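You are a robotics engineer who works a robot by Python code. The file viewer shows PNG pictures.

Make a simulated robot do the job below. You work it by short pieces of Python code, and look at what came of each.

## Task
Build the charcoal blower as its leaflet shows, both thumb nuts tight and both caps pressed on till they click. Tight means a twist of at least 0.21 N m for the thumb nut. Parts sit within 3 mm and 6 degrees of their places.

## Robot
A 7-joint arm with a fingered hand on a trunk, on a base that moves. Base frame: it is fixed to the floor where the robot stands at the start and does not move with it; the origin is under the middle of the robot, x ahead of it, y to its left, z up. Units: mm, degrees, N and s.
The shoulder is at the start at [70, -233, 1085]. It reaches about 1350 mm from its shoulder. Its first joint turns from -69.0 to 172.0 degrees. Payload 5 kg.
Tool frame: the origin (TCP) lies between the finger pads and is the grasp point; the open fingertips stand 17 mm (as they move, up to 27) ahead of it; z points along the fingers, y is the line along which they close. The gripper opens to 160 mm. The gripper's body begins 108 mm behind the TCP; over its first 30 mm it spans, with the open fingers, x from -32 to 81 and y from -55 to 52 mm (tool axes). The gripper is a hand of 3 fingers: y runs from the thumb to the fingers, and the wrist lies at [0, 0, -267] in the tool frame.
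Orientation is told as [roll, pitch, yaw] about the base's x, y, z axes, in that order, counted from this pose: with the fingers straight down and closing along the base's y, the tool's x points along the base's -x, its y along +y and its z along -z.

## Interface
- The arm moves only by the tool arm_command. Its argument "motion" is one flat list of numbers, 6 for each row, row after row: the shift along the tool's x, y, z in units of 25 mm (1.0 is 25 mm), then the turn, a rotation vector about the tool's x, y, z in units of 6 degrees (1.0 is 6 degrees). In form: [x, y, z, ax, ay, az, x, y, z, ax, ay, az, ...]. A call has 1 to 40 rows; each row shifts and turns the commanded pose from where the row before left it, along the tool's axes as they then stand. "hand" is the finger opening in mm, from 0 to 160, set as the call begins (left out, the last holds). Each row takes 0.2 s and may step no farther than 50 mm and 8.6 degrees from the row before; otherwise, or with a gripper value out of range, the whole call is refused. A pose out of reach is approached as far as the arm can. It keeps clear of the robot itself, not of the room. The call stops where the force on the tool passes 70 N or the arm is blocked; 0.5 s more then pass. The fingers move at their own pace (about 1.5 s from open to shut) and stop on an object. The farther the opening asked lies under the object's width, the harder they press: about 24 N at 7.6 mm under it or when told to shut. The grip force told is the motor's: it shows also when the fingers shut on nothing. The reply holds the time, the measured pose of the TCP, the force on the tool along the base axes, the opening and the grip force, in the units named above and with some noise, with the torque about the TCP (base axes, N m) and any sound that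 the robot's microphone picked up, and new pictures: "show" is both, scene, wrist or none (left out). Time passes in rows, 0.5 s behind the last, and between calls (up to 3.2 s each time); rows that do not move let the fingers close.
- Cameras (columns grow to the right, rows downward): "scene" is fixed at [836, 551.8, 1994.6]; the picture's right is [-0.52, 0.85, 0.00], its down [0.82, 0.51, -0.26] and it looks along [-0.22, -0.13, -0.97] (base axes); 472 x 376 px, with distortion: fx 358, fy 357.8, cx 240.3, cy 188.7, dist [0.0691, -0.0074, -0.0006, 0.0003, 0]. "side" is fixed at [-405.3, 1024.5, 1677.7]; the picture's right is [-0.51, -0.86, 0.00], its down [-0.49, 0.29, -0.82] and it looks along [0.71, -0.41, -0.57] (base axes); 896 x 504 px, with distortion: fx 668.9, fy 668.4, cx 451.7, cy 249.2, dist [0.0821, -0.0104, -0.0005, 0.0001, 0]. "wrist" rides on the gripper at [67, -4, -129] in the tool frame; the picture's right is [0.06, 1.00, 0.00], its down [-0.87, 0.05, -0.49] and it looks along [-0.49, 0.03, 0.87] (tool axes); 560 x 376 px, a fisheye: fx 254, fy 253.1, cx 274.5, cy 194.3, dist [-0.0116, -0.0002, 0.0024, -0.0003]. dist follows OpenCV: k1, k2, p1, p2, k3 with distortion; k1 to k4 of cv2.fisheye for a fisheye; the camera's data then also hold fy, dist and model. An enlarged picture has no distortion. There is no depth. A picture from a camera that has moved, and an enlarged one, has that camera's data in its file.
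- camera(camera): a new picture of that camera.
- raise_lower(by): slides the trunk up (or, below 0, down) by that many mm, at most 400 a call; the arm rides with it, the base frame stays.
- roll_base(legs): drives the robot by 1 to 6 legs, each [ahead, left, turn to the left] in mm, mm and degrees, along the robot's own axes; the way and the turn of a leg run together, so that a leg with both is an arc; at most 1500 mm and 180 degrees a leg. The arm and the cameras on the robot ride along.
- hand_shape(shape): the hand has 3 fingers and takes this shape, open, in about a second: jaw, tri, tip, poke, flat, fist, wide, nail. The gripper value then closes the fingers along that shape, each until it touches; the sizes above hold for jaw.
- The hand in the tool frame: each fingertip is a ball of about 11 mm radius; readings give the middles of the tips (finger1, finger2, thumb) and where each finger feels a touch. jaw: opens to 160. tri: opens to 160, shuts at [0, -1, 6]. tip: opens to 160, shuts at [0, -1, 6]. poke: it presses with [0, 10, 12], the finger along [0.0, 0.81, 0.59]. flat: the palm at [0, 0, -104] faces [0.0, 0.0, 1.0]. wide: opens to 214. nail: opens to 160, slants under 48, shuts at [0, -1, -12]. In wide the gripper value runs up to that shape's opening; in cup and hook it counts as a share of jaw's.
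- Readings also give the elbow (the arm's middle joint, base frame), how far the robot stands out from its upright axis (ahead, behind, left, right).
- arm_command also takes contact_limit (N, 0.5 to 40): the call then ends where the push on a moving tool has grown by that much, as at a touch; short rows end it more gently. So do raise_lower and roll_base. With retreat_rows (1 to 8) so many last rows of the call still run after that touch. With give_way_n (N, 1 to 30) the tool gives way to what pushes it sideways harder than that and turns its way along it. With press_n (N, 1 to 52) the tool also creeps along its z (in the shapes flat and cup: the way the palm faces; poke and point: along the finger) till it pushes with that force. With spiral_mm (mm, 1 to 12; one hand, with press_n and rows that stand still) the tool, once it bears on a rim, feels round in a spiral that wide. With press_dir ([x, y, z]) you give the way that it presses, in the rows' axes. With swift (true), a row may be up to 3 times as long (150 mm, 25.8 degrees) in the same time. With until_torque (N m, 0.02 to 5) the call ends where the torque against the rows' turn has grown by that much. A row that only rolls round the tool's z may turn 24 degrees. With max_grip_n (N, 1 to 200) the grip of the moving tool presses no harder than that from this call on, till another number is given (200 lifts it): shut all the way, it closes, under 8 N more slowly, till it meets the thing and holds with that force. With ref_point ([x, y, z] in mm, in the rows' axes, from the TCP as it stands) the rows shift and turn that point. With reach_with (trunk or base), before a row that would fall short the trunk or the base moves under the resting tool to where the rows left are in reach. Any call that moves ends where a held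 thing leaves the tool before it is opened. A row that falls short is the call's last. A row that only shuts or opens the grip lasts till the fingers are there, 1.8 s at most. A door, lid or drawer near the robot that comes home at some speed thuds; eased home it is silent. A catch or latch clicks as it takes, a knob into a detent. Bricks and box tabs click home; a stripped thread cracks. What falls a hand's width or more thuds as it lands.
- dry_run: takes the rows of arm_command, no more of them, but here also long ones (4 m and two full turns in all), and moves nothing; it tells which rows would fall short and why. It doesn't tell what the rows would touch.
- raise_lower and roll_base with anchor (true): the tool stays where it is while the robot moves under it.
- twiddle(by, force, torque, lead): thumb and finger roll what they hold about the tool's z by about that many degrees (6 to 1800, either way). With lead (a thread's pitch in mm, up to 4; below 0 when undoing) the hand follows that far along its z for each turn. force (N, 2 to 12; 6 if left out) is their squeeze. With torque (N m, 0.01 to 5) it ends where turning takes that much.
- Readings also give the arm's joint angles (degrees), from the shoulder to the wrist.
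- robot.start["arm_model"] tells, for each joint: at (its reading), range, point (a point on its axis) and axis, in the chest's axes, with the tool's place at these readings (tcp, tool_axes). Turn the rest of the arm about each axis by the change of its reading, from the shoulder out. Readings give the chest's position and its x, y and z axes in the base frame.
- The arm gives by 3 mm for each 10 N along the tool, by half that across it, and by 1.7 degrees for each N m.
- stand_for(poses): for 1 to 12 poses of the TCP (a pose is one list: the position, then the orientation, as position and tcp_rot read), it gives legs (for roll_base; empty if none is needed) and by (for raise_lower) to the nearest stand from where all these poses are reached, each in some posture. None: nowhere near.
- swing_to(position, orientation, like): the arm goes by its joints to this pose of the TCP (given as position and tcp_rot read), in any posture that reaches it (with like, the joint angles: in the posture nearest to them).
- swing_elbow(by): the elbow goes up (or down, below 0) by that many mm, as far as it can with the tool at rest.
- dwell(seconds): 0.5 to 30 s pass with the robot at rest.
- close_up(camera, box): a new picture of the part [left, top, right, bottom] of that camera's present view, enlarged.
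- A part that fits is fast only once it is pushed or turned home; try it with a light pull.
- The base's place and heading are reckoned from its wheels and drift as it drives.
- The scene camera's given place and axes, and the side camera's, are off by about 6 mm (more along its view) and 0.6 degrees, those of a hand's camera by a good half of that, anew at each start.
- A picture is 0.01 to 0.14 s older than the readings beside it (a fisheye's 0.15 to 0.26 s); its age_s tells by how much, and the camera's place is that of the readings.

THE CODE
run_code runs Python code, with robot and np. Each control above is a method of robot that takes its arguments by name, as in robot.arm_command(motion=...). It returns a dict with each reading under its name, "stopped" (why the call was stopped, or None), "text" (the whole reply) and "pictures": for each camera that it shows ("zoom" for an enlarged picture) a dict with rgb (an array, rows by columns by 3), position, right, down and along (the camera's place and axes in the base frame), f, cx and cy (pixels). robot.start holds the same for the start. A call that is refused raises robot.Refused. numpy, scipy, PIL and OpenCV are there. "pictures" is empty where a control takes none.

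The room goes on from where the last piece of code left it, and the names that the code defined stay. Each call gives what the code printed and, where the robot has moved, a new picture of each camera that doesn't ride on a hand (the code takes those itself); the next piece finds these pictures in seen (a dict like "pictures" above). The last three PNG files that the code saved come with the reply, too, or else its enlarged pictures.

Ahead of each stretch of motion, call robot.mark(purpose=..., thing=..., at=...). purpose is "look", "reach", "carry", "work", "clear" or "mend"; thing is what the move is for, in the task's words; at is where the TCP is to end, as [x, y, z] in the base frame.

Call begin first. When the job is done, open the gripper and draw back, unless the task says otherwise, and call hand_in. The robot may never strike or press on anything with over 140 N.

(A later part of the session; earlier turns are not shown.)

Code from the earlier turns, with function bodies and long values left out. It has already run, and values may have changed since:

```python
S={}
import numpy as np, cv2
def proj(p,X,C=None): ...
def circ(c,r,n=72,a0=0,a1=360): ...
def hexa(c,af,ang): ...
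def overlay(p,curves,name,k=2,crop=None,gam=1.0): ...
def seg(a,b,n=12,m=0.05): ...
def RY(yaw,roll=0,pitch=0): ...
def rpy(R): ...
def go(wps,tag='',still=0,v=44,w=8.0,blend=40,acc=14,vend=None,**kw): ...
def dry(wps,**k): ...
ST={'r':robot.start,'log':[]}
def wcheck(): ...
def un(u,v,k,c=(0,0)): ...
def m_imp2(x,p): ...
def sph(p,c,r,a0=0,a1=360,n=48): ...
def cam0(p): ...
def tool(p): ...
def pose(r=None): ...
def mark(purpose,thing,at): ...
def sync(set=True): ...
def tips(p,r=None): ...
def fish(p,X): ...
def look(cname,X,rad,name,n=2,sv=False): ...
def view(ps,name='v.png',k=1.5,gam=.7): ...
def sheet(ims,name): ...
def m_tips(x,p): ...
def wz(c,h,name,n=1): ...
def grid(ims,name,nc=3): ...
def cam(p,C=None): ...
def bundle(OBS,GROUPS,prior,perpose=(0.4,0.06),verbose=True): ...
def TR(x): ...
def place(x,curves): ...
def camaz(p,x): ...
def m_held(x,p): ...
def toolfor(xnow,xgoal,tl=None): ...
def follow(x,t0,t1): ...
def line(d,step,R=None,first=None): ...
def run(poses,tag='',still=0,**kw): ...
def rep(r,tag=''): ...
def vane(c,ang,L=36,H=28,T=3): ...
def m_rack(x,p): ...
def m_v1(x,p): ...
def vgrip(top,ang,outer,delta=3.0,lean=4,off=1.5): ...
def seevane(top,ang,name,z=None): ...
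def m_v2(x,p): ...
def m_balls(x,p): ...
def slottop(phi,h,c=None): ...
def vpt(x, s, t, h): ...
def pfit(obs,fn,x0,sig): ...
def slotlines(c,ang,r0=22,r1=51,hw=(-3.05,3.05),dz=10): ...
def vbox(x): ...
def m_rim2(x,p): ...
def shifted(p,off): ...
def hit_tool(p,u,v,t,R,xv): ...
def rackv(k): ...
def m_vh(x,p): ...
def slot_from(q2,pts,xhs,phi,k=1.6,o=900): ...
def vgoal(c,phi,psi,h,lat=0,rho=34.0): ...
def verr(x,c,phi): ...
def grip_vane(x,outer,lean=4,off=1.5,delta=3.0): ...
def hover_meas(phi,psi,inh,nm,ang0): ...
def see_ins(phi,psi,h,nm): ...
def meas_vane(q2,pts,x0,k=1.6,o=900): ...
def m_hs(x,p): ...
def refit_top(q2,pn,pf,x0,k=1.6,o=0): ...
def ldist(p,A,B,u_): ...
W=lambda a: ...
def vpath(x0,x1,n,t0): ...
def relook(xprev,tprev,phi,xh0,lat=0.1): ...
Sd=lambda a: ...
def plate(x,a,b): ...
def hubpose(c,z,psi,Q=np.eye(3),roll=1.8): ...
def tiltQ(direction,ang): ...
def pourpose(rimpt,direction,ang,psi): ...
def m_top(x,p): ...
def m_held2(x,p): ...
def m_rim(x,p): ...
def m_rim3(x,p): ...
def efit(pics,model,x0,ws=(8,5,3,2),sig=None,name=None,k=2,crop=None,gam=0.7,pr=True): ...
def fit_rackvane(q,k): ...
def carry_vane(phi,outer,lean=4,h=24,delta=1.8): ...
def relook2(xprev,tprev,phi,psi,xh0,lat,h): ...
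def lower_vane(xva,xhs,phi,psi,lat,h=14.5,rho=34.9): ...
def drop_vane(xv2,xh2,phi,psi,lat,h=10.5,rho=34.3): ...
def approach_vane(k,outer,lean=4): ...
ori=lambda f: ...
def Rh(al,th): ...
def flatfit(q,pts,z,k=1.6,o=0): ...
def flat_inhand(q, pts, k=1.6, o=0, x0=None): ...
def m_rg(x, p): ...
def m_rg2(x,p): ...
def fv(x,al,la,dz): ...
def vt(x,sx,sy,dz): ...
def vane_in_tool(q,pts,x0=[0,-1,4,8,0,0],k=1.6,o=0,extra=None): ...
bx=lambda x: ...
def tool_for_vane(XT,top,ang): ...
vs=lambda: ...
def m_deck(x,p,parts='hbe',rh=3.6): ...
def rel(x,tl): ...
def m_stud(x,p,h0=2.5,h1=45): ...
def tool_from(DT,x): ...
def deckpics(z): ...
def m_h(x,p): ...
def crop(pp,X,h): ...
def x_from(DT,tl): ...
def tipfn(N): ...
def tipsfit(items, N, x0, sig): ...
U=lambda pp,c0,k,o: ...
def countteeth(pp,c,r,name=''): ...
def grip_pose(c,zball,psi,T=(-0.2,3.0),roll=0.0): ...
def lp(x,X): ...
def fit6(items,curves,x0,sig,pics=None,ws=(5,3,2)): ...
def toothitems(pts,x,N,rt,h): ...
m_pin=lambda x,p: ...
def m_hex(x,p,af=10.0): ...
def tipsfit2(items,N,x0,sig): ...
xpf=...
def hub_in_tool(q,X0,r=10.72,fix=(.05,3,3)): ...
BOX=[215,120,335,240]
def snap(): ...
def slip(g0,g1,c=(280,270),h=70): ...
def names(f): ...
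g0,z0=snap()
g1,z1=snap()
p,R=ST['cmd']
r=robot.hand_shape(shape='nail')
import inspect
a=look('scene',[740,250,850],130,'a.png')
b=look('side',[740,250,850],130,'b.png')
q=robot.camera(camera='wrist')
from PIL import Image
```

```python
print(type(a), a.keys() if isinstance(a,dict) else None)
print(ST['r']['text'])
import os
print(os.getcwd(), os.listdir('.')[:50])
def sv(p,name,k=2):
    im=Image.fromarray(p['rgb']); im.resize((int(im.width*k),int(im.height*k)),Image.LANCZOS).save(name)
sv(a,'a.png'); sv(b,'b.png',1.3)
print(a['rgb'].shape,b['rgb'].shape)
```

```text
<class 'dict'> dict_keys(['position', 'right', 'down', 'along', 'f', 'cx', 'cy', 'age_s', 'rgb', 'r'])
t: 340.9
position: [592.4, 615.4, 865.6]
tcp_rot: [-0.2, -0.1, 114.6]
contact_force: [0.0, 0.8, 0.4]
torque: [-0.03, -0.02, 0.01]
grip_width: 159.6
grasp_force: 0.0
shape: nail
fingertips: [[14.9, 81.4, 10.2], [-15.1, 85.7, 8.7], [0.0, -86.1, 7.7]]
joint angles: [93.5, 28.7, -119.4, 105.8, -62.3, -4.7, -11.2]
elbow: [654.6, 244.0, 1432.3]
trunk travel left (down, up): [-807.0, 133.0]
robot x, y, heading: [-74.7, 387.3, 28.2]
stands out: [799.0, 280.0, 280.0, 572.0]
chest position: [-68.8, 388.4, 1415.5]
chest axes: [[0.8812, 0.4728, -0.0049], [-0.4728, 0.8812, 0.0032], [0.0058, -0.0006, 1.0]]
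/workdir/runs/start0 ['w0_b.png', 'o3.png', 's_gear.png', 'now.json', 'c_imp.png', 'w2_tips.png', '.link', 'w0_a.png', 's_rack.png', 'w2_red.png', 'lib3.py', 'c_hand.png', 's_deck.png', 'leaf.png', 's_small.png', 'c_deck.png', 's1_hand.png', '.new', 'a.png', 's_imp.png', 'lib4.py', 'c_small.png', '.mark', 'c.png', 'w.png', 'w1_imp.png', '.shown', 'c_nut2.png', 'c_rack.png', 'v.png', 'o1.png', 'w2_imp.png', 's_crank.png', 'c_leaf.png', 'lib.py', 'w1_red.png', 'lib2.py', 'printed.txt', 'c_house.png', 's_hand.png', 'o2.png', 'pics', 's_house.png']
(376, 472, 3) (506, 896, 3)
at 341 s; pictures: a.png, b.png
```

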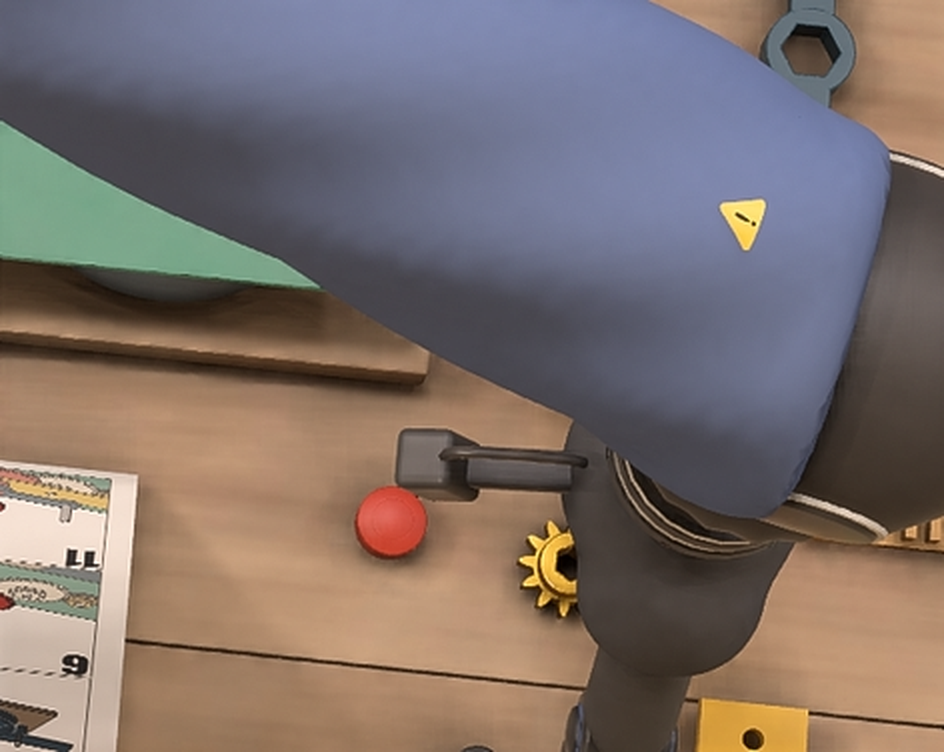

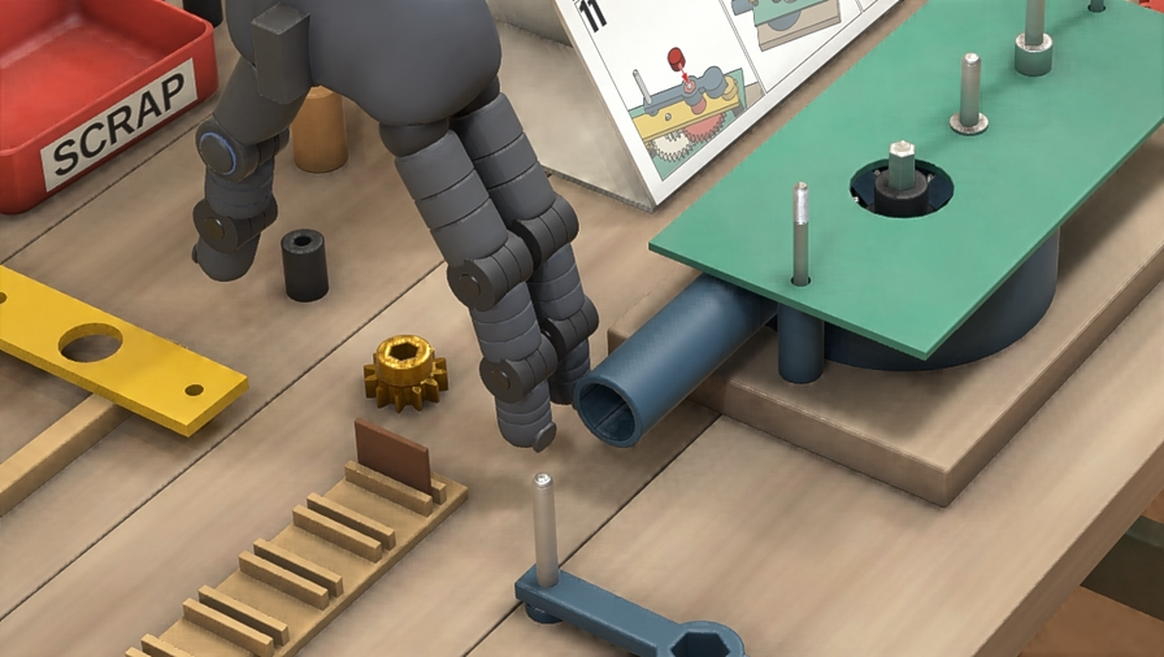

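View /workdir/runs/start0/leaf.png

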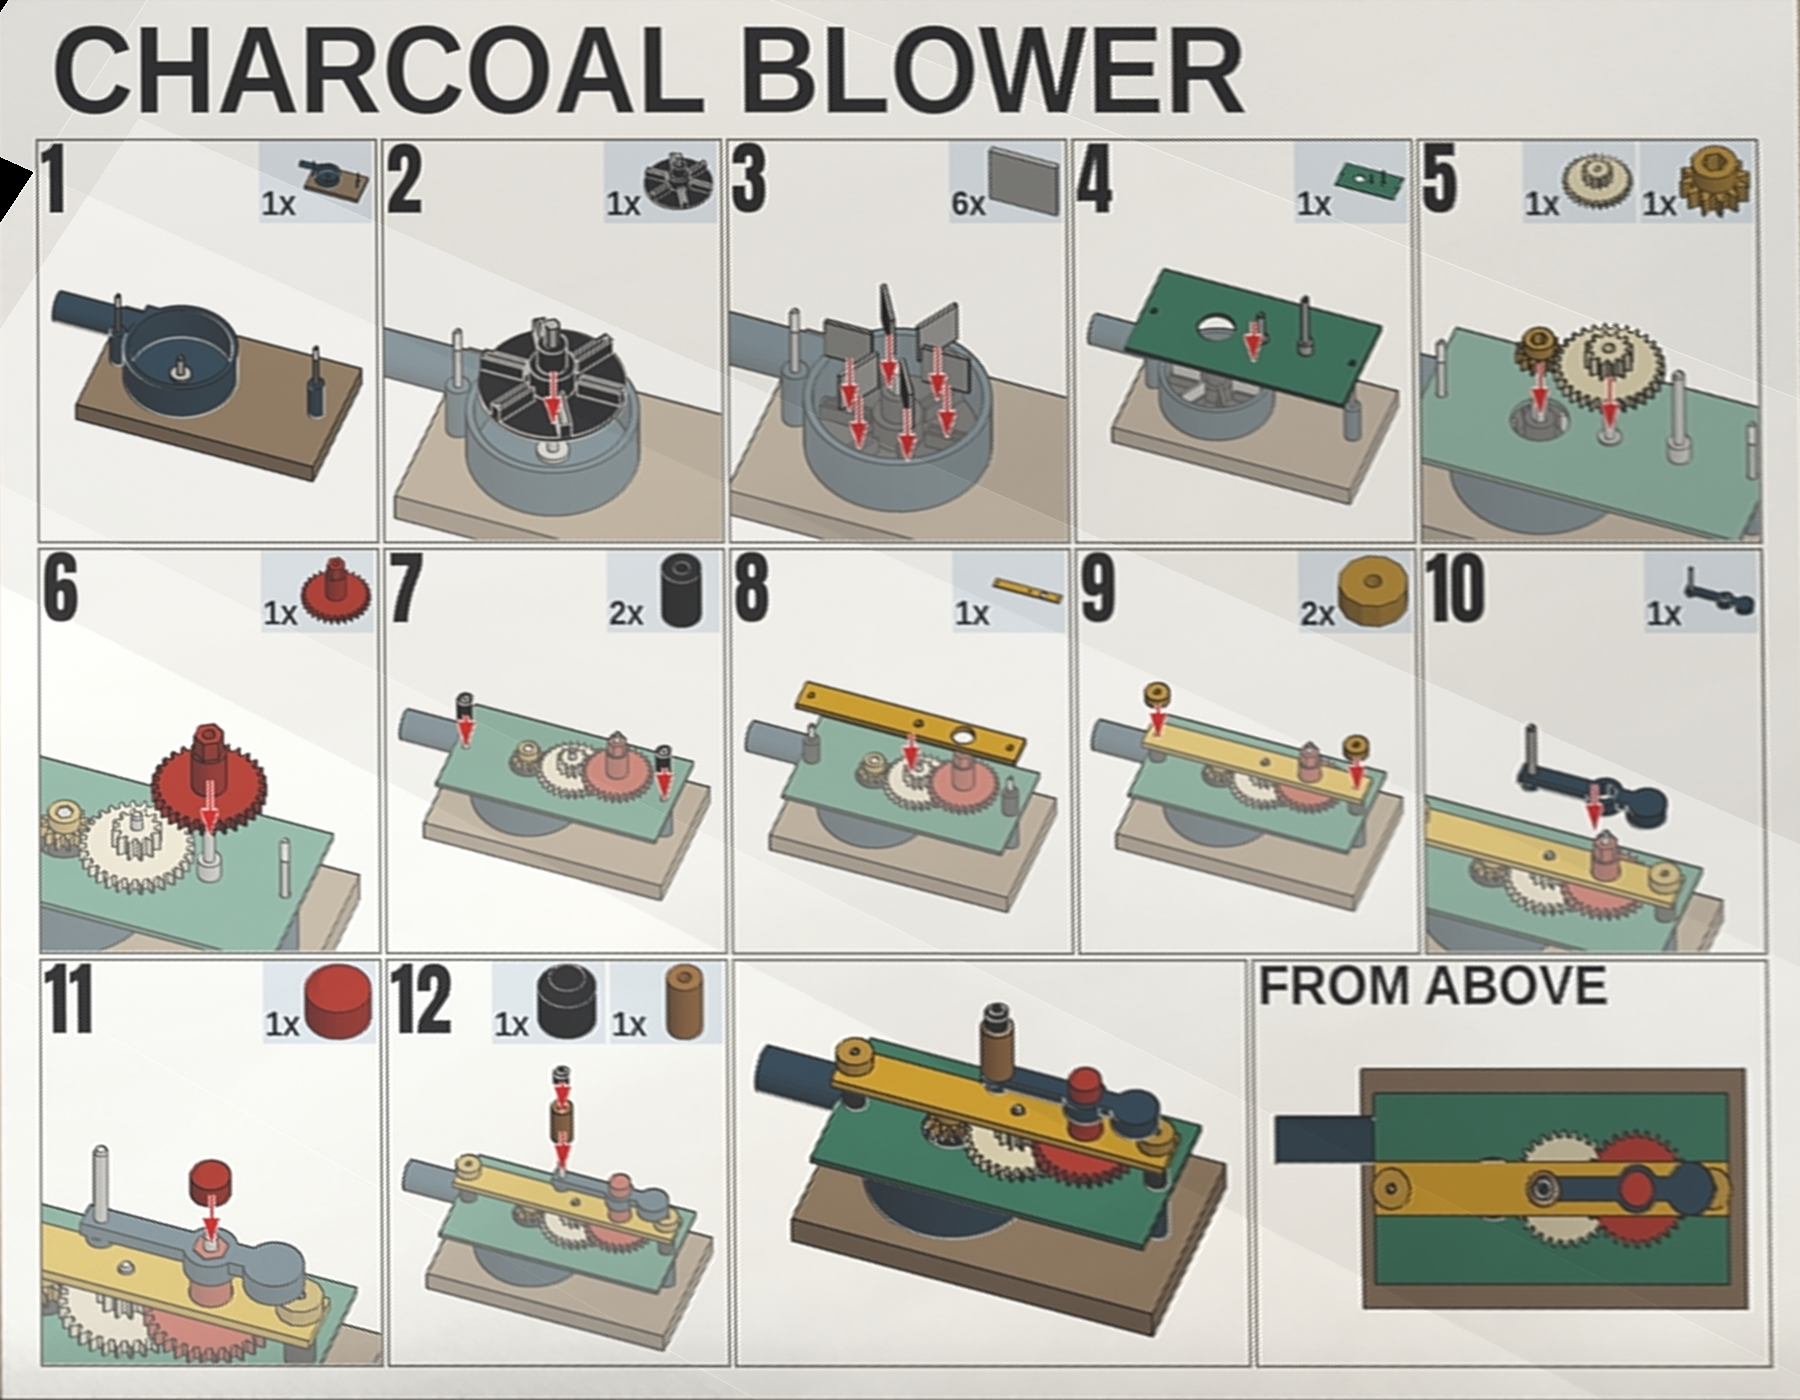

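```python
q=S['wp']; print(q['rgb'].shape, tool(q)[0], rpy(tool(q)[1]))
pk=U(q,(0,0),1.6,0)
its=[pk(*t) for t in [(502,217),(381,236),(619,260),(285,318),(693,358),(249,424),(706,467),(273,534),(659,573),(349,618),(569,640),(458,656)]]+[pk(*t,1) for t in [(503,187),(388,205),(612,228)]]
xp=tipsfit2(its,12,[801,292,830,0,17,8.8],np.array([20,20,5,50,.05,.3]))
def m_pin(x,p=None):
    cs=[circ([x[0],x[1],x[2]+8.7],10.75,36),hexa([x[0],x[1],x[2]+8.7],11,x[3])]
    for i in range(12):
        a_=np.radians(x[3]+30*i);d=np.array([np.cos(a_),np.sin(a_),0])
        cs.append(np.array([np.array(x[:3])+d*12,np.array(x[:3])+d*17,np.array(x[:3])+d*17-[0,0,8.8]]))
    return cs
q2=look('wrist',[801,292,830],40,'wp2')
s2=look('side',[801,292,830],40,'sp2')
sheet([overlay(q,m_pin(xp),None,1.6),overlay(q2,m_pin(xp),None,1.6)],'o1.png')
print(tool(q2)[0],rpy(tool(q2)[1]))
```

```text
(560, 560, 3) [801.09767047 302.18297251 865.96906954] [-0.09363037 -0.14964811 89.25842528]
tips [800.03 293.43 829.3   27.17  17.     9.  ] 2.6
[801.09767047 302.18297251 865.96906954] [-0.09363037 -0.14964811 89.25842528]
at 341 s; pictures: o1.png
```

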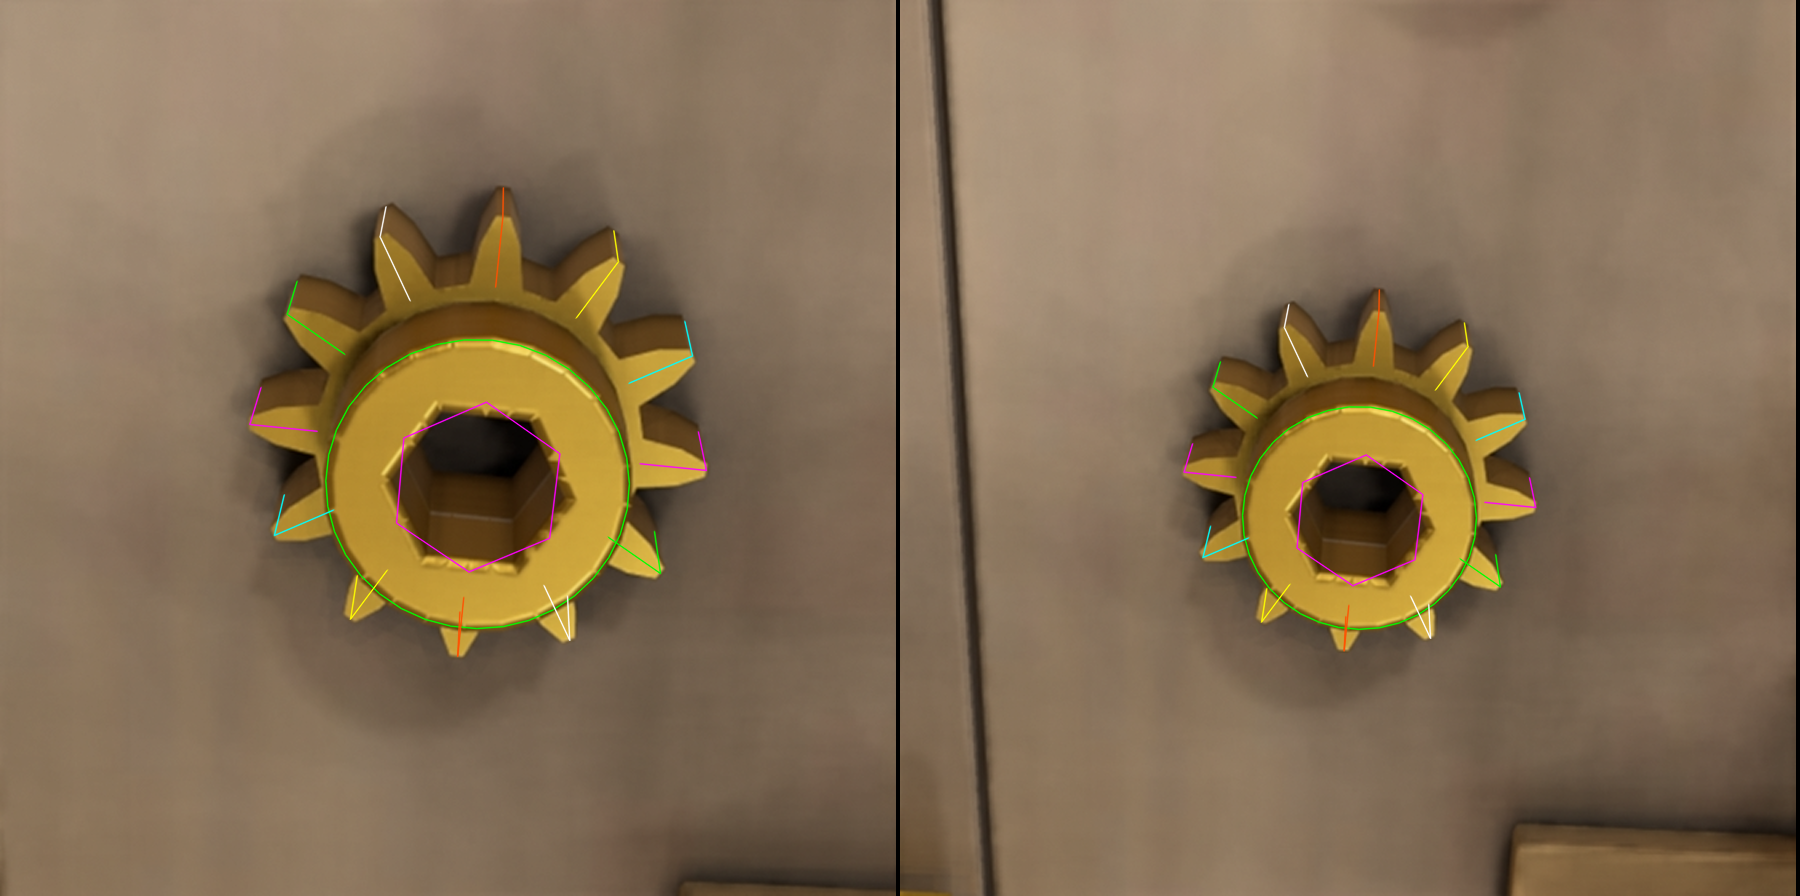

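```python
wb=look('wrist',[884,440,833],110,'wb'); sb=look('scene',[884,440,833],90,'sb'); db=look('side',[884,440,833],90,'db')
def m_bat(x,p=None):
    # u at v=400, slope, z top, width
    L=[]
    for s in(-1,1):
        L.append(seg([x[0]+s*x[3]/2+x[1]*(378-400),378,x[2]],[x[0]+s*x[3]/2+x[1]*(530-400),530,x[2]],20,.01))
    return L
xb=[884,0,833.5,12]
sheet([overlay(p,m_bat(xb),None,k) for p,k in((wb,1.4),(sb,2))],'o1.png')
overlay(db,m_bat(xb),'o2.png',1.6);
```

```text
at 341 s; pictures: o1.png, o2.png
```

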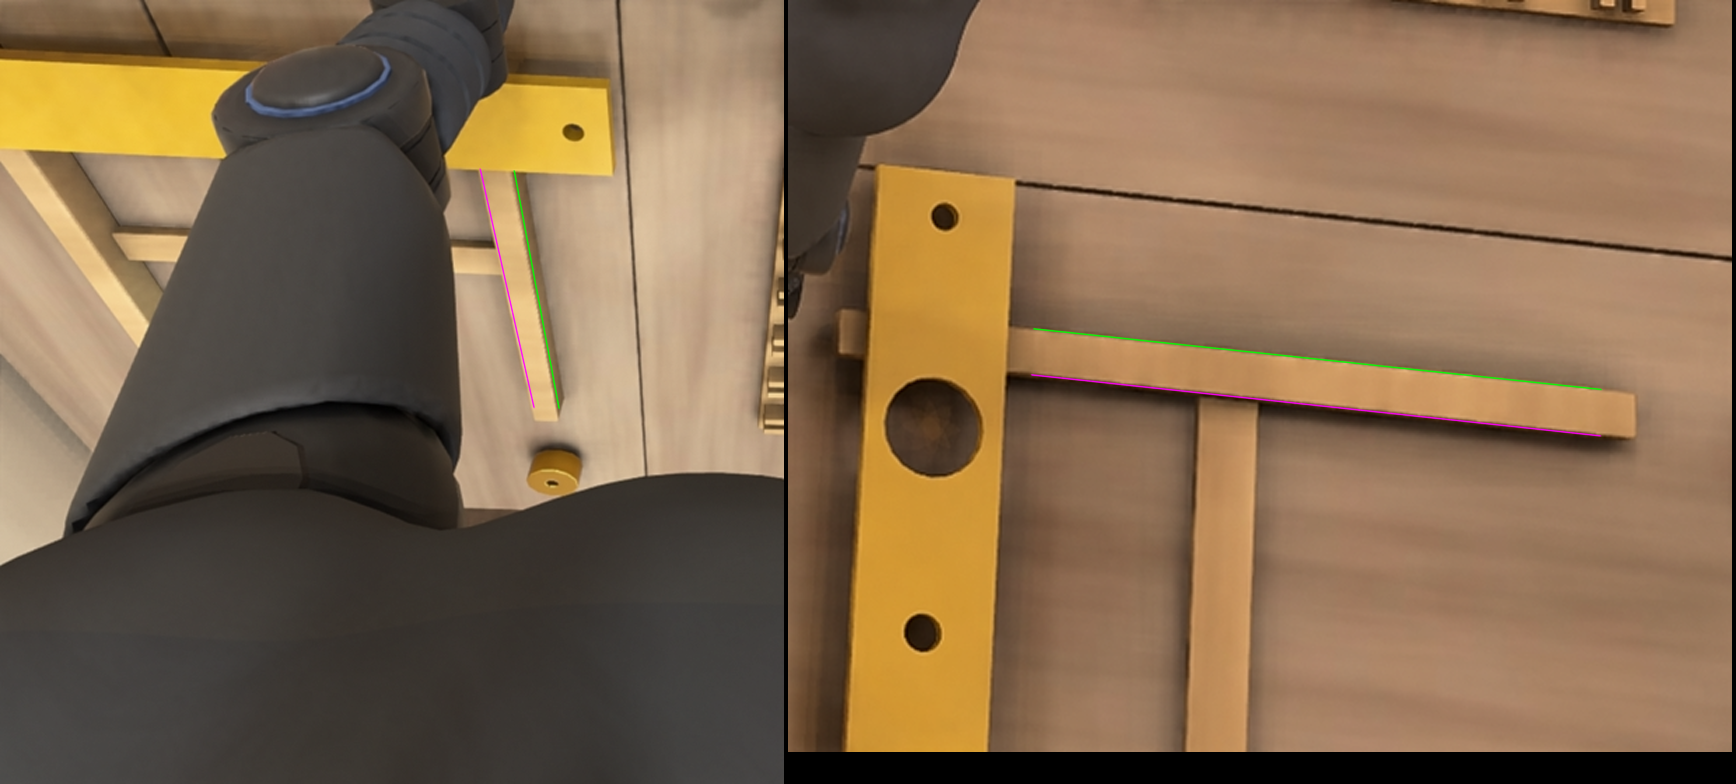

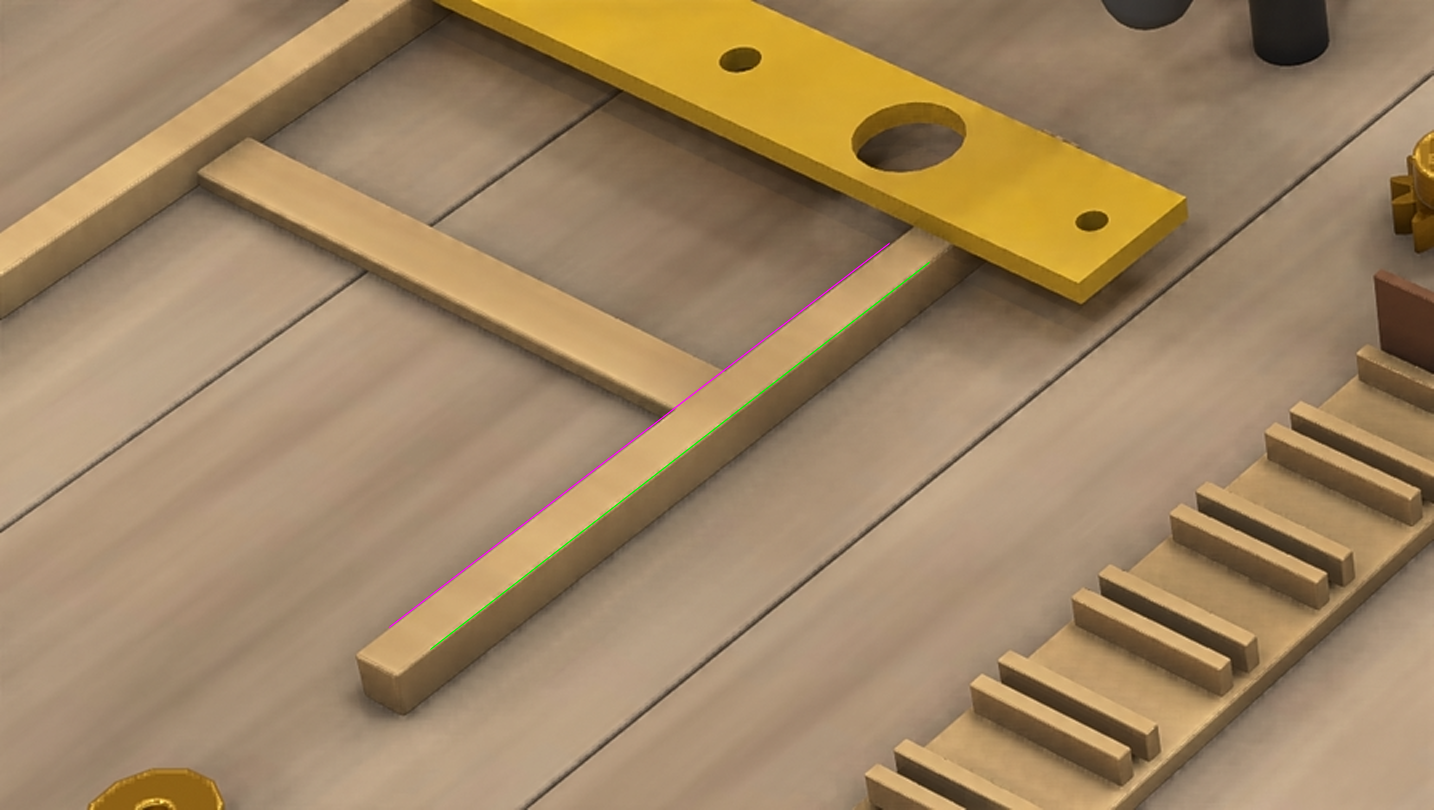

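```python
p0,Rq=sync()
Rg=RY(87.2); pg=np.array([xp[0],xp[1],xp[2]])-Rg@[0,2.5,-4.5]
print(pg)
mark('reach','brass pinion',pg)
ps=[]
n=13
for i in range(1,n+1):
    s=min(1,i/7); s=s*s*(3-2*s); t=max(0,(i-5)/(n-5)); t=t*t*(3-2*t)
    p=p0+(pg-p0)*[s,s,0]; p[2]=p0[2]+(pg[2]+17-p0[2])*t
    ps.append((p,RY(89.26+(87.2-89.26)*s)))
r=run(ps,'hover',hand=28,still=1)
print(r['fingertips'])
q=look('wrist',xp[:3],45,'wp'); d=look('side',xp[:3]+[0,0,10],50,'dp')
print(tool(q)[0],rpy(tool(q)[1]))
sheet([overlay(q,m_pin(xp),None,1.6),overlay(d,m_pin(xp+[0,0,1,0,0,0]),None,1.6)],'o1.png')
```

```text
true [801.1 302.2 866. ] [-0.09 -0.15 89.26] -cmd [-1.4 -0.3 -0.6] -read [-0.5 -1.2  0.4]
[802.52606107 293.3087345  824.79579625]
hover t 343.8 p [801.2 293.1 842. ] rpy [ 0.  -0.1 87.3] F [-0.3  0.8  0.3] T [ 0.01 -0.   -0.02] w 28.5 g 0.1  []
[[15.3, 25.2, -12.0], [-15.3, 24.9, -10.8], [0.6, -25.9, -12.3]]
[800.98591748 291.78834704 841.86185179] [ 0.05968706 -0.04922926 87.19042486]
at 344 s; pictures: scene, side, o1.png
```

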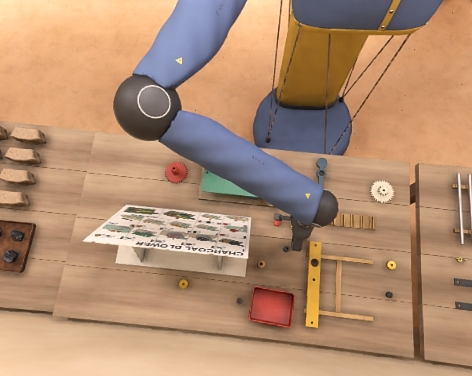

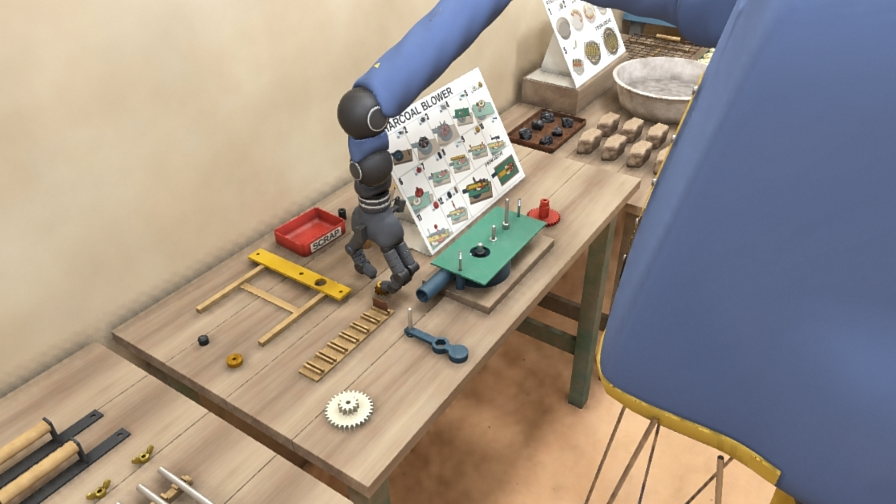

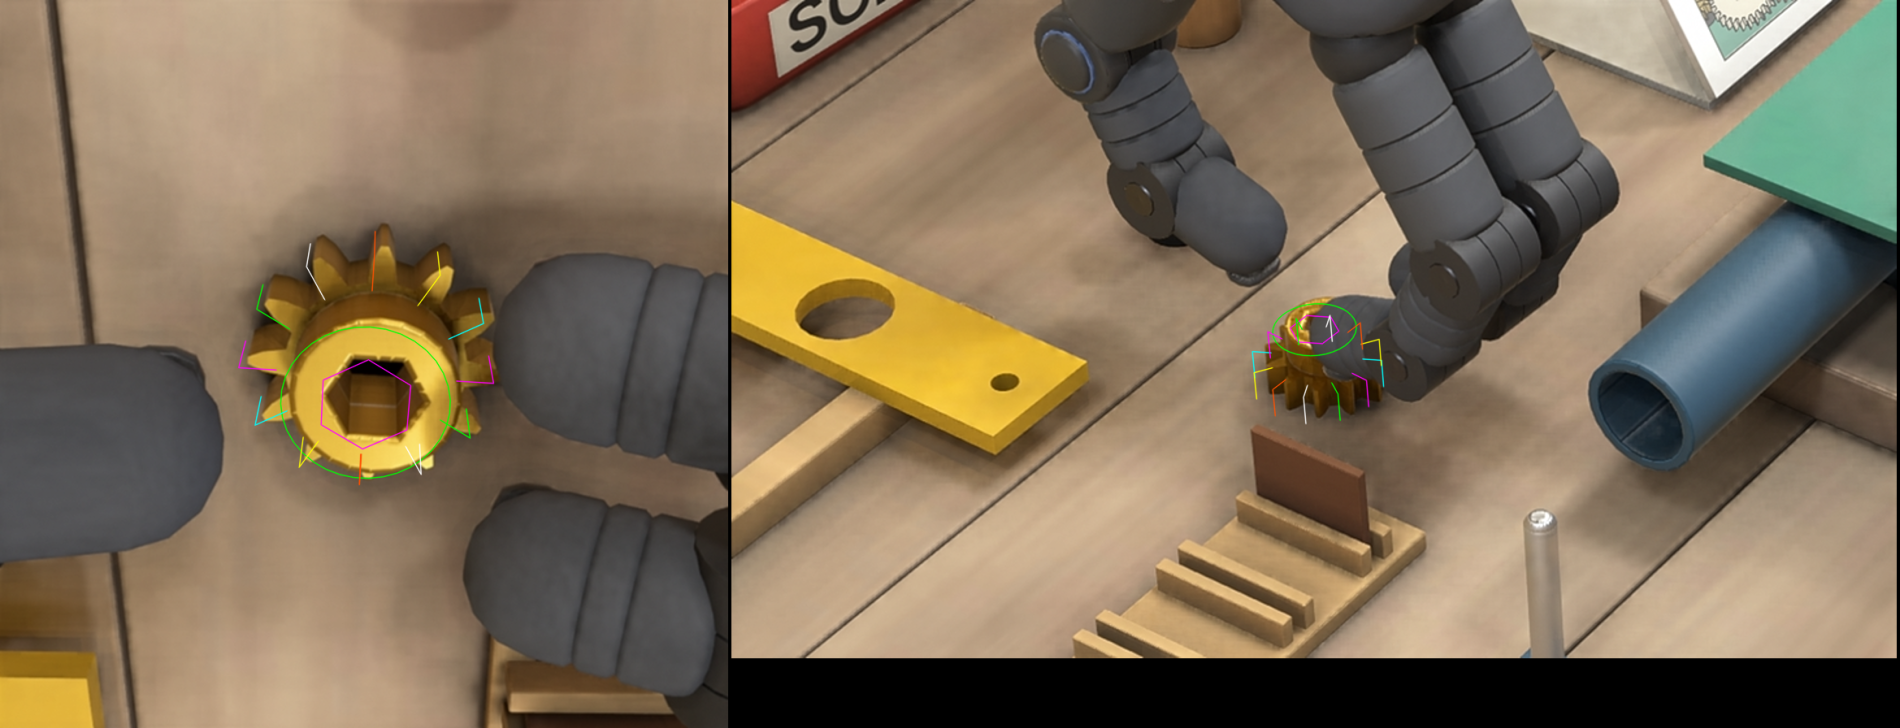

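```python
q=look('wrist',xp[:3]+[0,0,4],25,'wp')
print(q['rgb'].shape)
def m_pe(x,p=None):
    # edges: hub top circle + teeth flanks on the top face
    cs=[circ([x[0],x[1],x[2]+8.5],10.75,40)]
    return cs
overlay(q,[],'o1.png',2.4,gam=.7);
```

```text
(560, 560, 3)
at 344 s; pictures: o1.png
```

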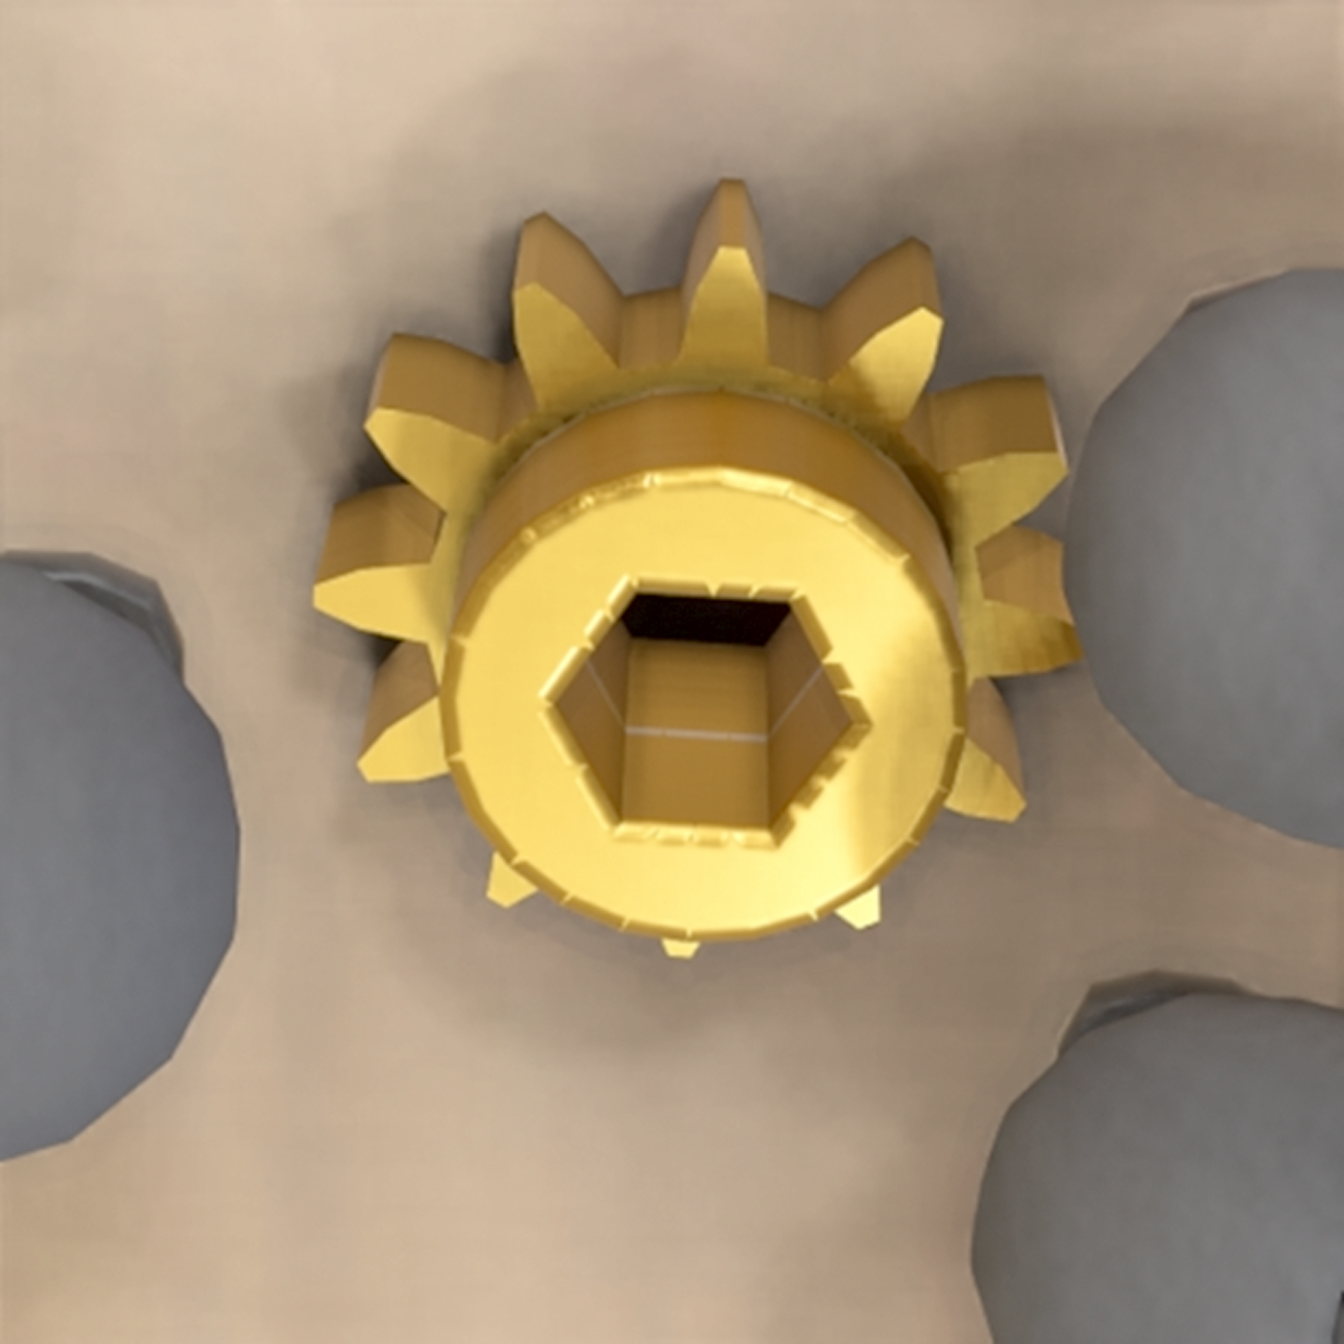

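```python
pk=U(q,(0,0),2.4,0)
its=[pk(*t) for t in [(732,247),(526,287),(932,314),(372,417),(1065,461),(316,595),(364,772),(1021,812),(497,902),(871,924),(680,956)]]+[pk(*t,1) for t in [(732,180),(535,215),(922,242),(393,339)]]
xp2=tipsfit2(its,12,[800,293,829.5,0,17,8.8],np.array([20,20,5,50,.03,.3]))
t,Rt=tool(q); print('in tool',(xp2[:3]-t)@Rt, t)
# check finger balls against the picture
tp=tips(q); 
cs=m_pin(xp2)+[sph(q,c,r_) if False else np.array([c]) for c,r_ in zip(tp,(10.5,10.5,11.7))]
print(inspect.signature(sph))
q3=look('wrist',xp[:3]+[0,0,14],55,'wp3')
cs=m_pin(xp2)
for c,r_ in zip(tp,(10.5,10.5,11.7)):
    pos=cam(q3)[0];dd=(c-pos)/np.linalg.norm(c-pos);e1=np.cross(dd,[0,0,1]);e1/=np.linalg.norm(e1);e2=np.cross(dd,e1);an=np.linspace(0,2*np.pi,40)[:,None]
    cs.append(c+r_*(np.cos(an)*e1+np.sin(an)*e2))
overlay(q3,cs,'o1.png',2.2,gam=.7);
```

```text
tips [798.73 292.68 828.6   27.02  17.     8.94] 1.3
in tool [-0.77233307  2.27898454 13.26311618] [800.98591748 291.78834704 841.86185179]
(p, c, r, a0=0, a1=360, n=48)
at 344 s; pictures: o1.png
```

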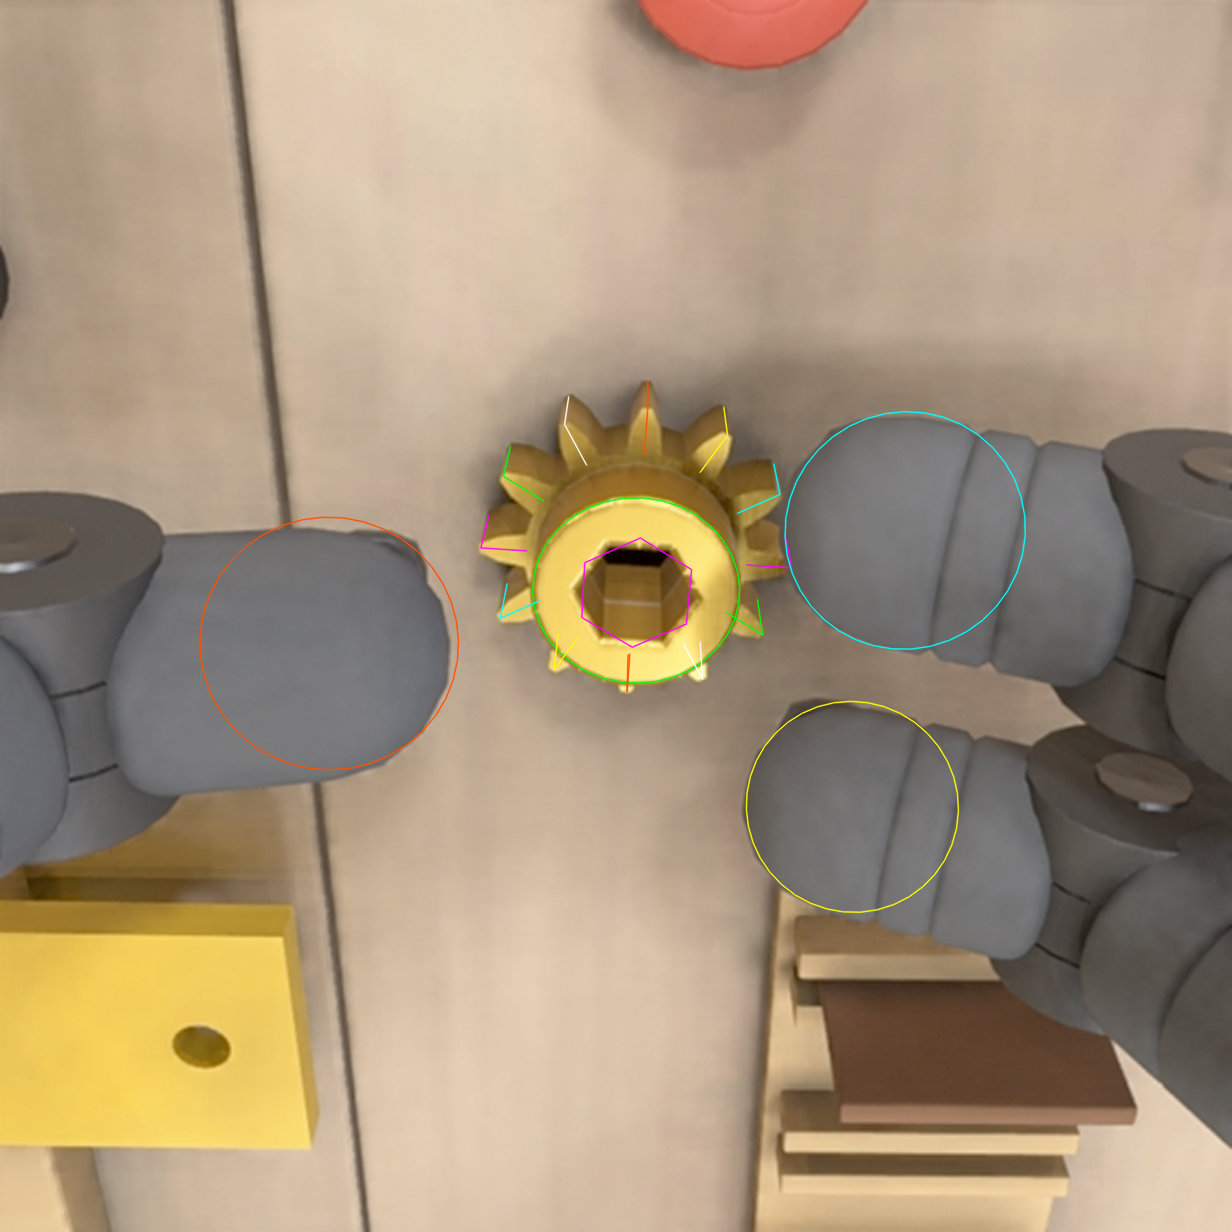

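```python
ST['cmd']=(t,ST['cmd'][1])
dlt=Rt@np.array([-0.55,0,17.5])
mark('reach','brass pinion',t+dlt)
r=go([(t+dlt,ST['cmd'][1])],'down',v=8,acc=4,still=1)
assert not r['stopped']
r=run([],'close',still=4,hand=0,max_grip_n=6)
print(r['fingertips'])
q=look('wrist',xp2[:3]+[0,0,8],40,'wp'); d=look('side',xp2[:3]+[0,0,10],40,'dp')
t1,R1=tool(q); print(t1)
sheet([overlay(q,m_pin(np.r_[xp2[:3]+(t1-t-dlt),xp2[3:]]),None,1.7,gam=.7),overlay(d,[],None,1.6,gam=.6)],'o1.png')
```

```text
down t 345.1 p [802.8 295.  824.1] rpy [ 0.  -0.1 87.3] F [ 0.6  0.1 -0.4] T [ 0.02 -0.03  0.03] w 28.4 g 0.1  []
close t 346.6 p [802.8 294.8 824.4] rpy [ 0.  -0.1 87.3] F [ 0.9 -0.4  1.8] T [-0.05  0.03 -0.01] w 17.0 g 5.8  ['mean force: [-0.12, 0.02, 1.22]', 'touch: [[13.8, 14.1, -2.4], [-9.9, 8.3, -2.8], [0.8, -15.2, -2.1]]']
[[15.2, 19.8, -12.2], [-14.8, 14.4, -11.5], [0.2, -23.4, -13.0]]
[801.25338156 294.34171406 825.50076788]
at 347 s; pictures: scene, side, o1.png
```

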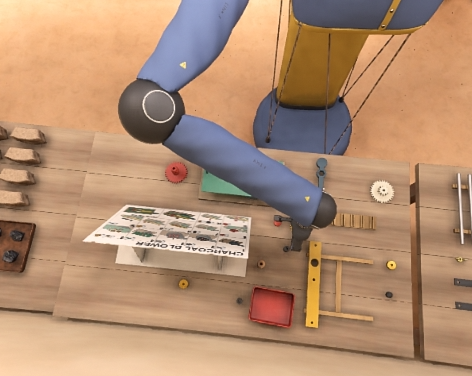

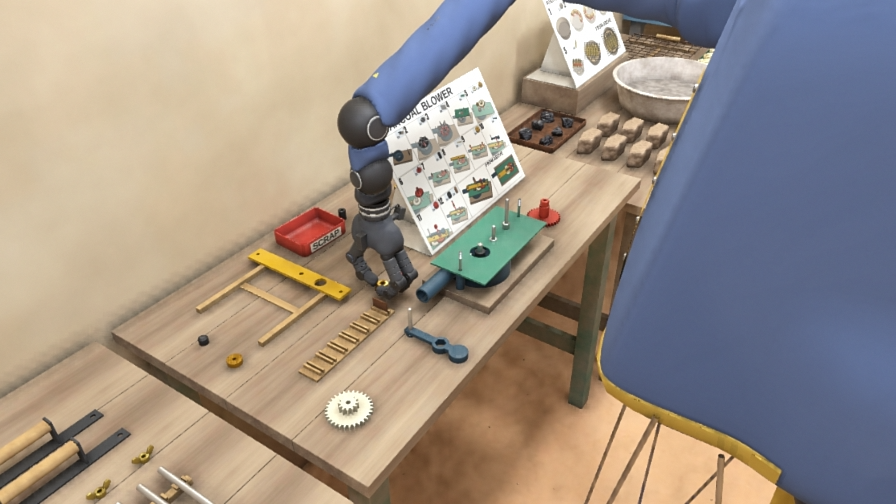

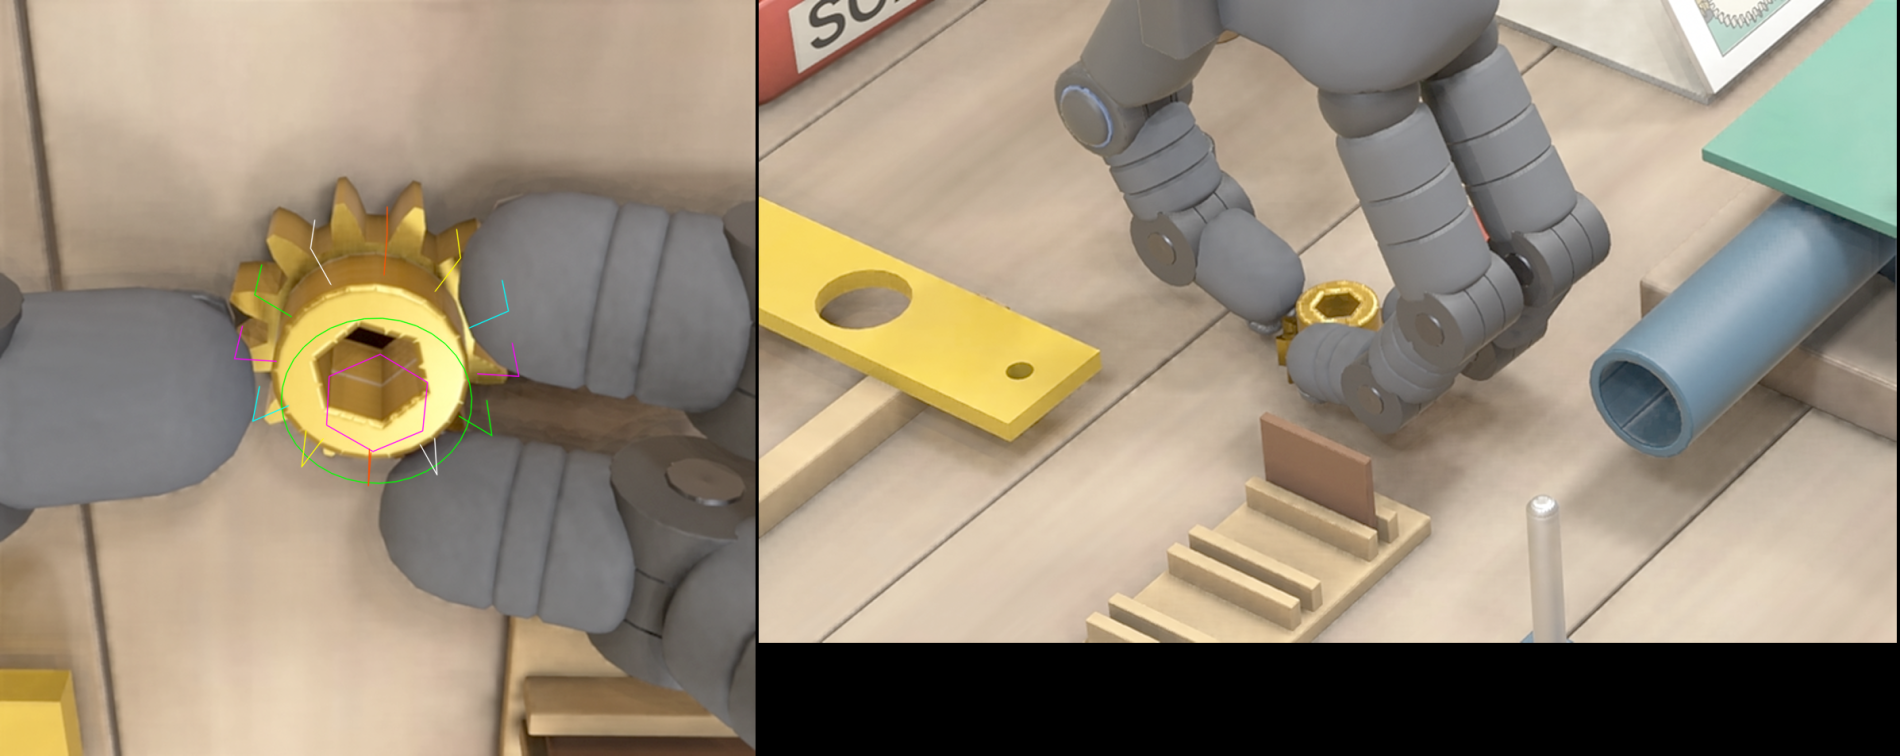

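```python
print(BOX)
g0,z0=snap()
mark('carry','brass pinion',[885,403,837])
r=run(line([0,0,5],2.5),'test')
g1,z1=snap()
c0=proj(z0,tool(z0)[0]+tool(z0)[1]@[3,1.2,-13])[0].round().astype(int);print(c0)
print(slip(g0,g1,tuple(c0),60), r['fingertips'])
d=look('side',xp2[:3]+[0,0,10],40,'dp')
sheet([overlay(z0,[],None,1.1,gam=.7),overlay(z1,[],None,1.1,gam=.7),overlay(d,[],None,1.6,crop(d,xp2[:3],190),gam=.6)],'o1.png')
```

```text
[215, 120, 335, 240]
test t 347.6 p [802.7 295.5 828.5] rpy [ 0.  -0.1 87.3] F [-0.  -0.5  1.9] T [0.   0.01 0.02] w 11.6 g 6.2  ['touch: [[10.2, 9.2, -7.7], -, [3.7, -8.1, -6.4]]']
[263 328]
(-2.05, -16.53, 0.82) [[14.7, 16.8, -12.0], [-14.4, 9.4, -14.1], [-0.6, -18.5, -14.4]]
at 348 s; pictures: scene, side, o1.png
```

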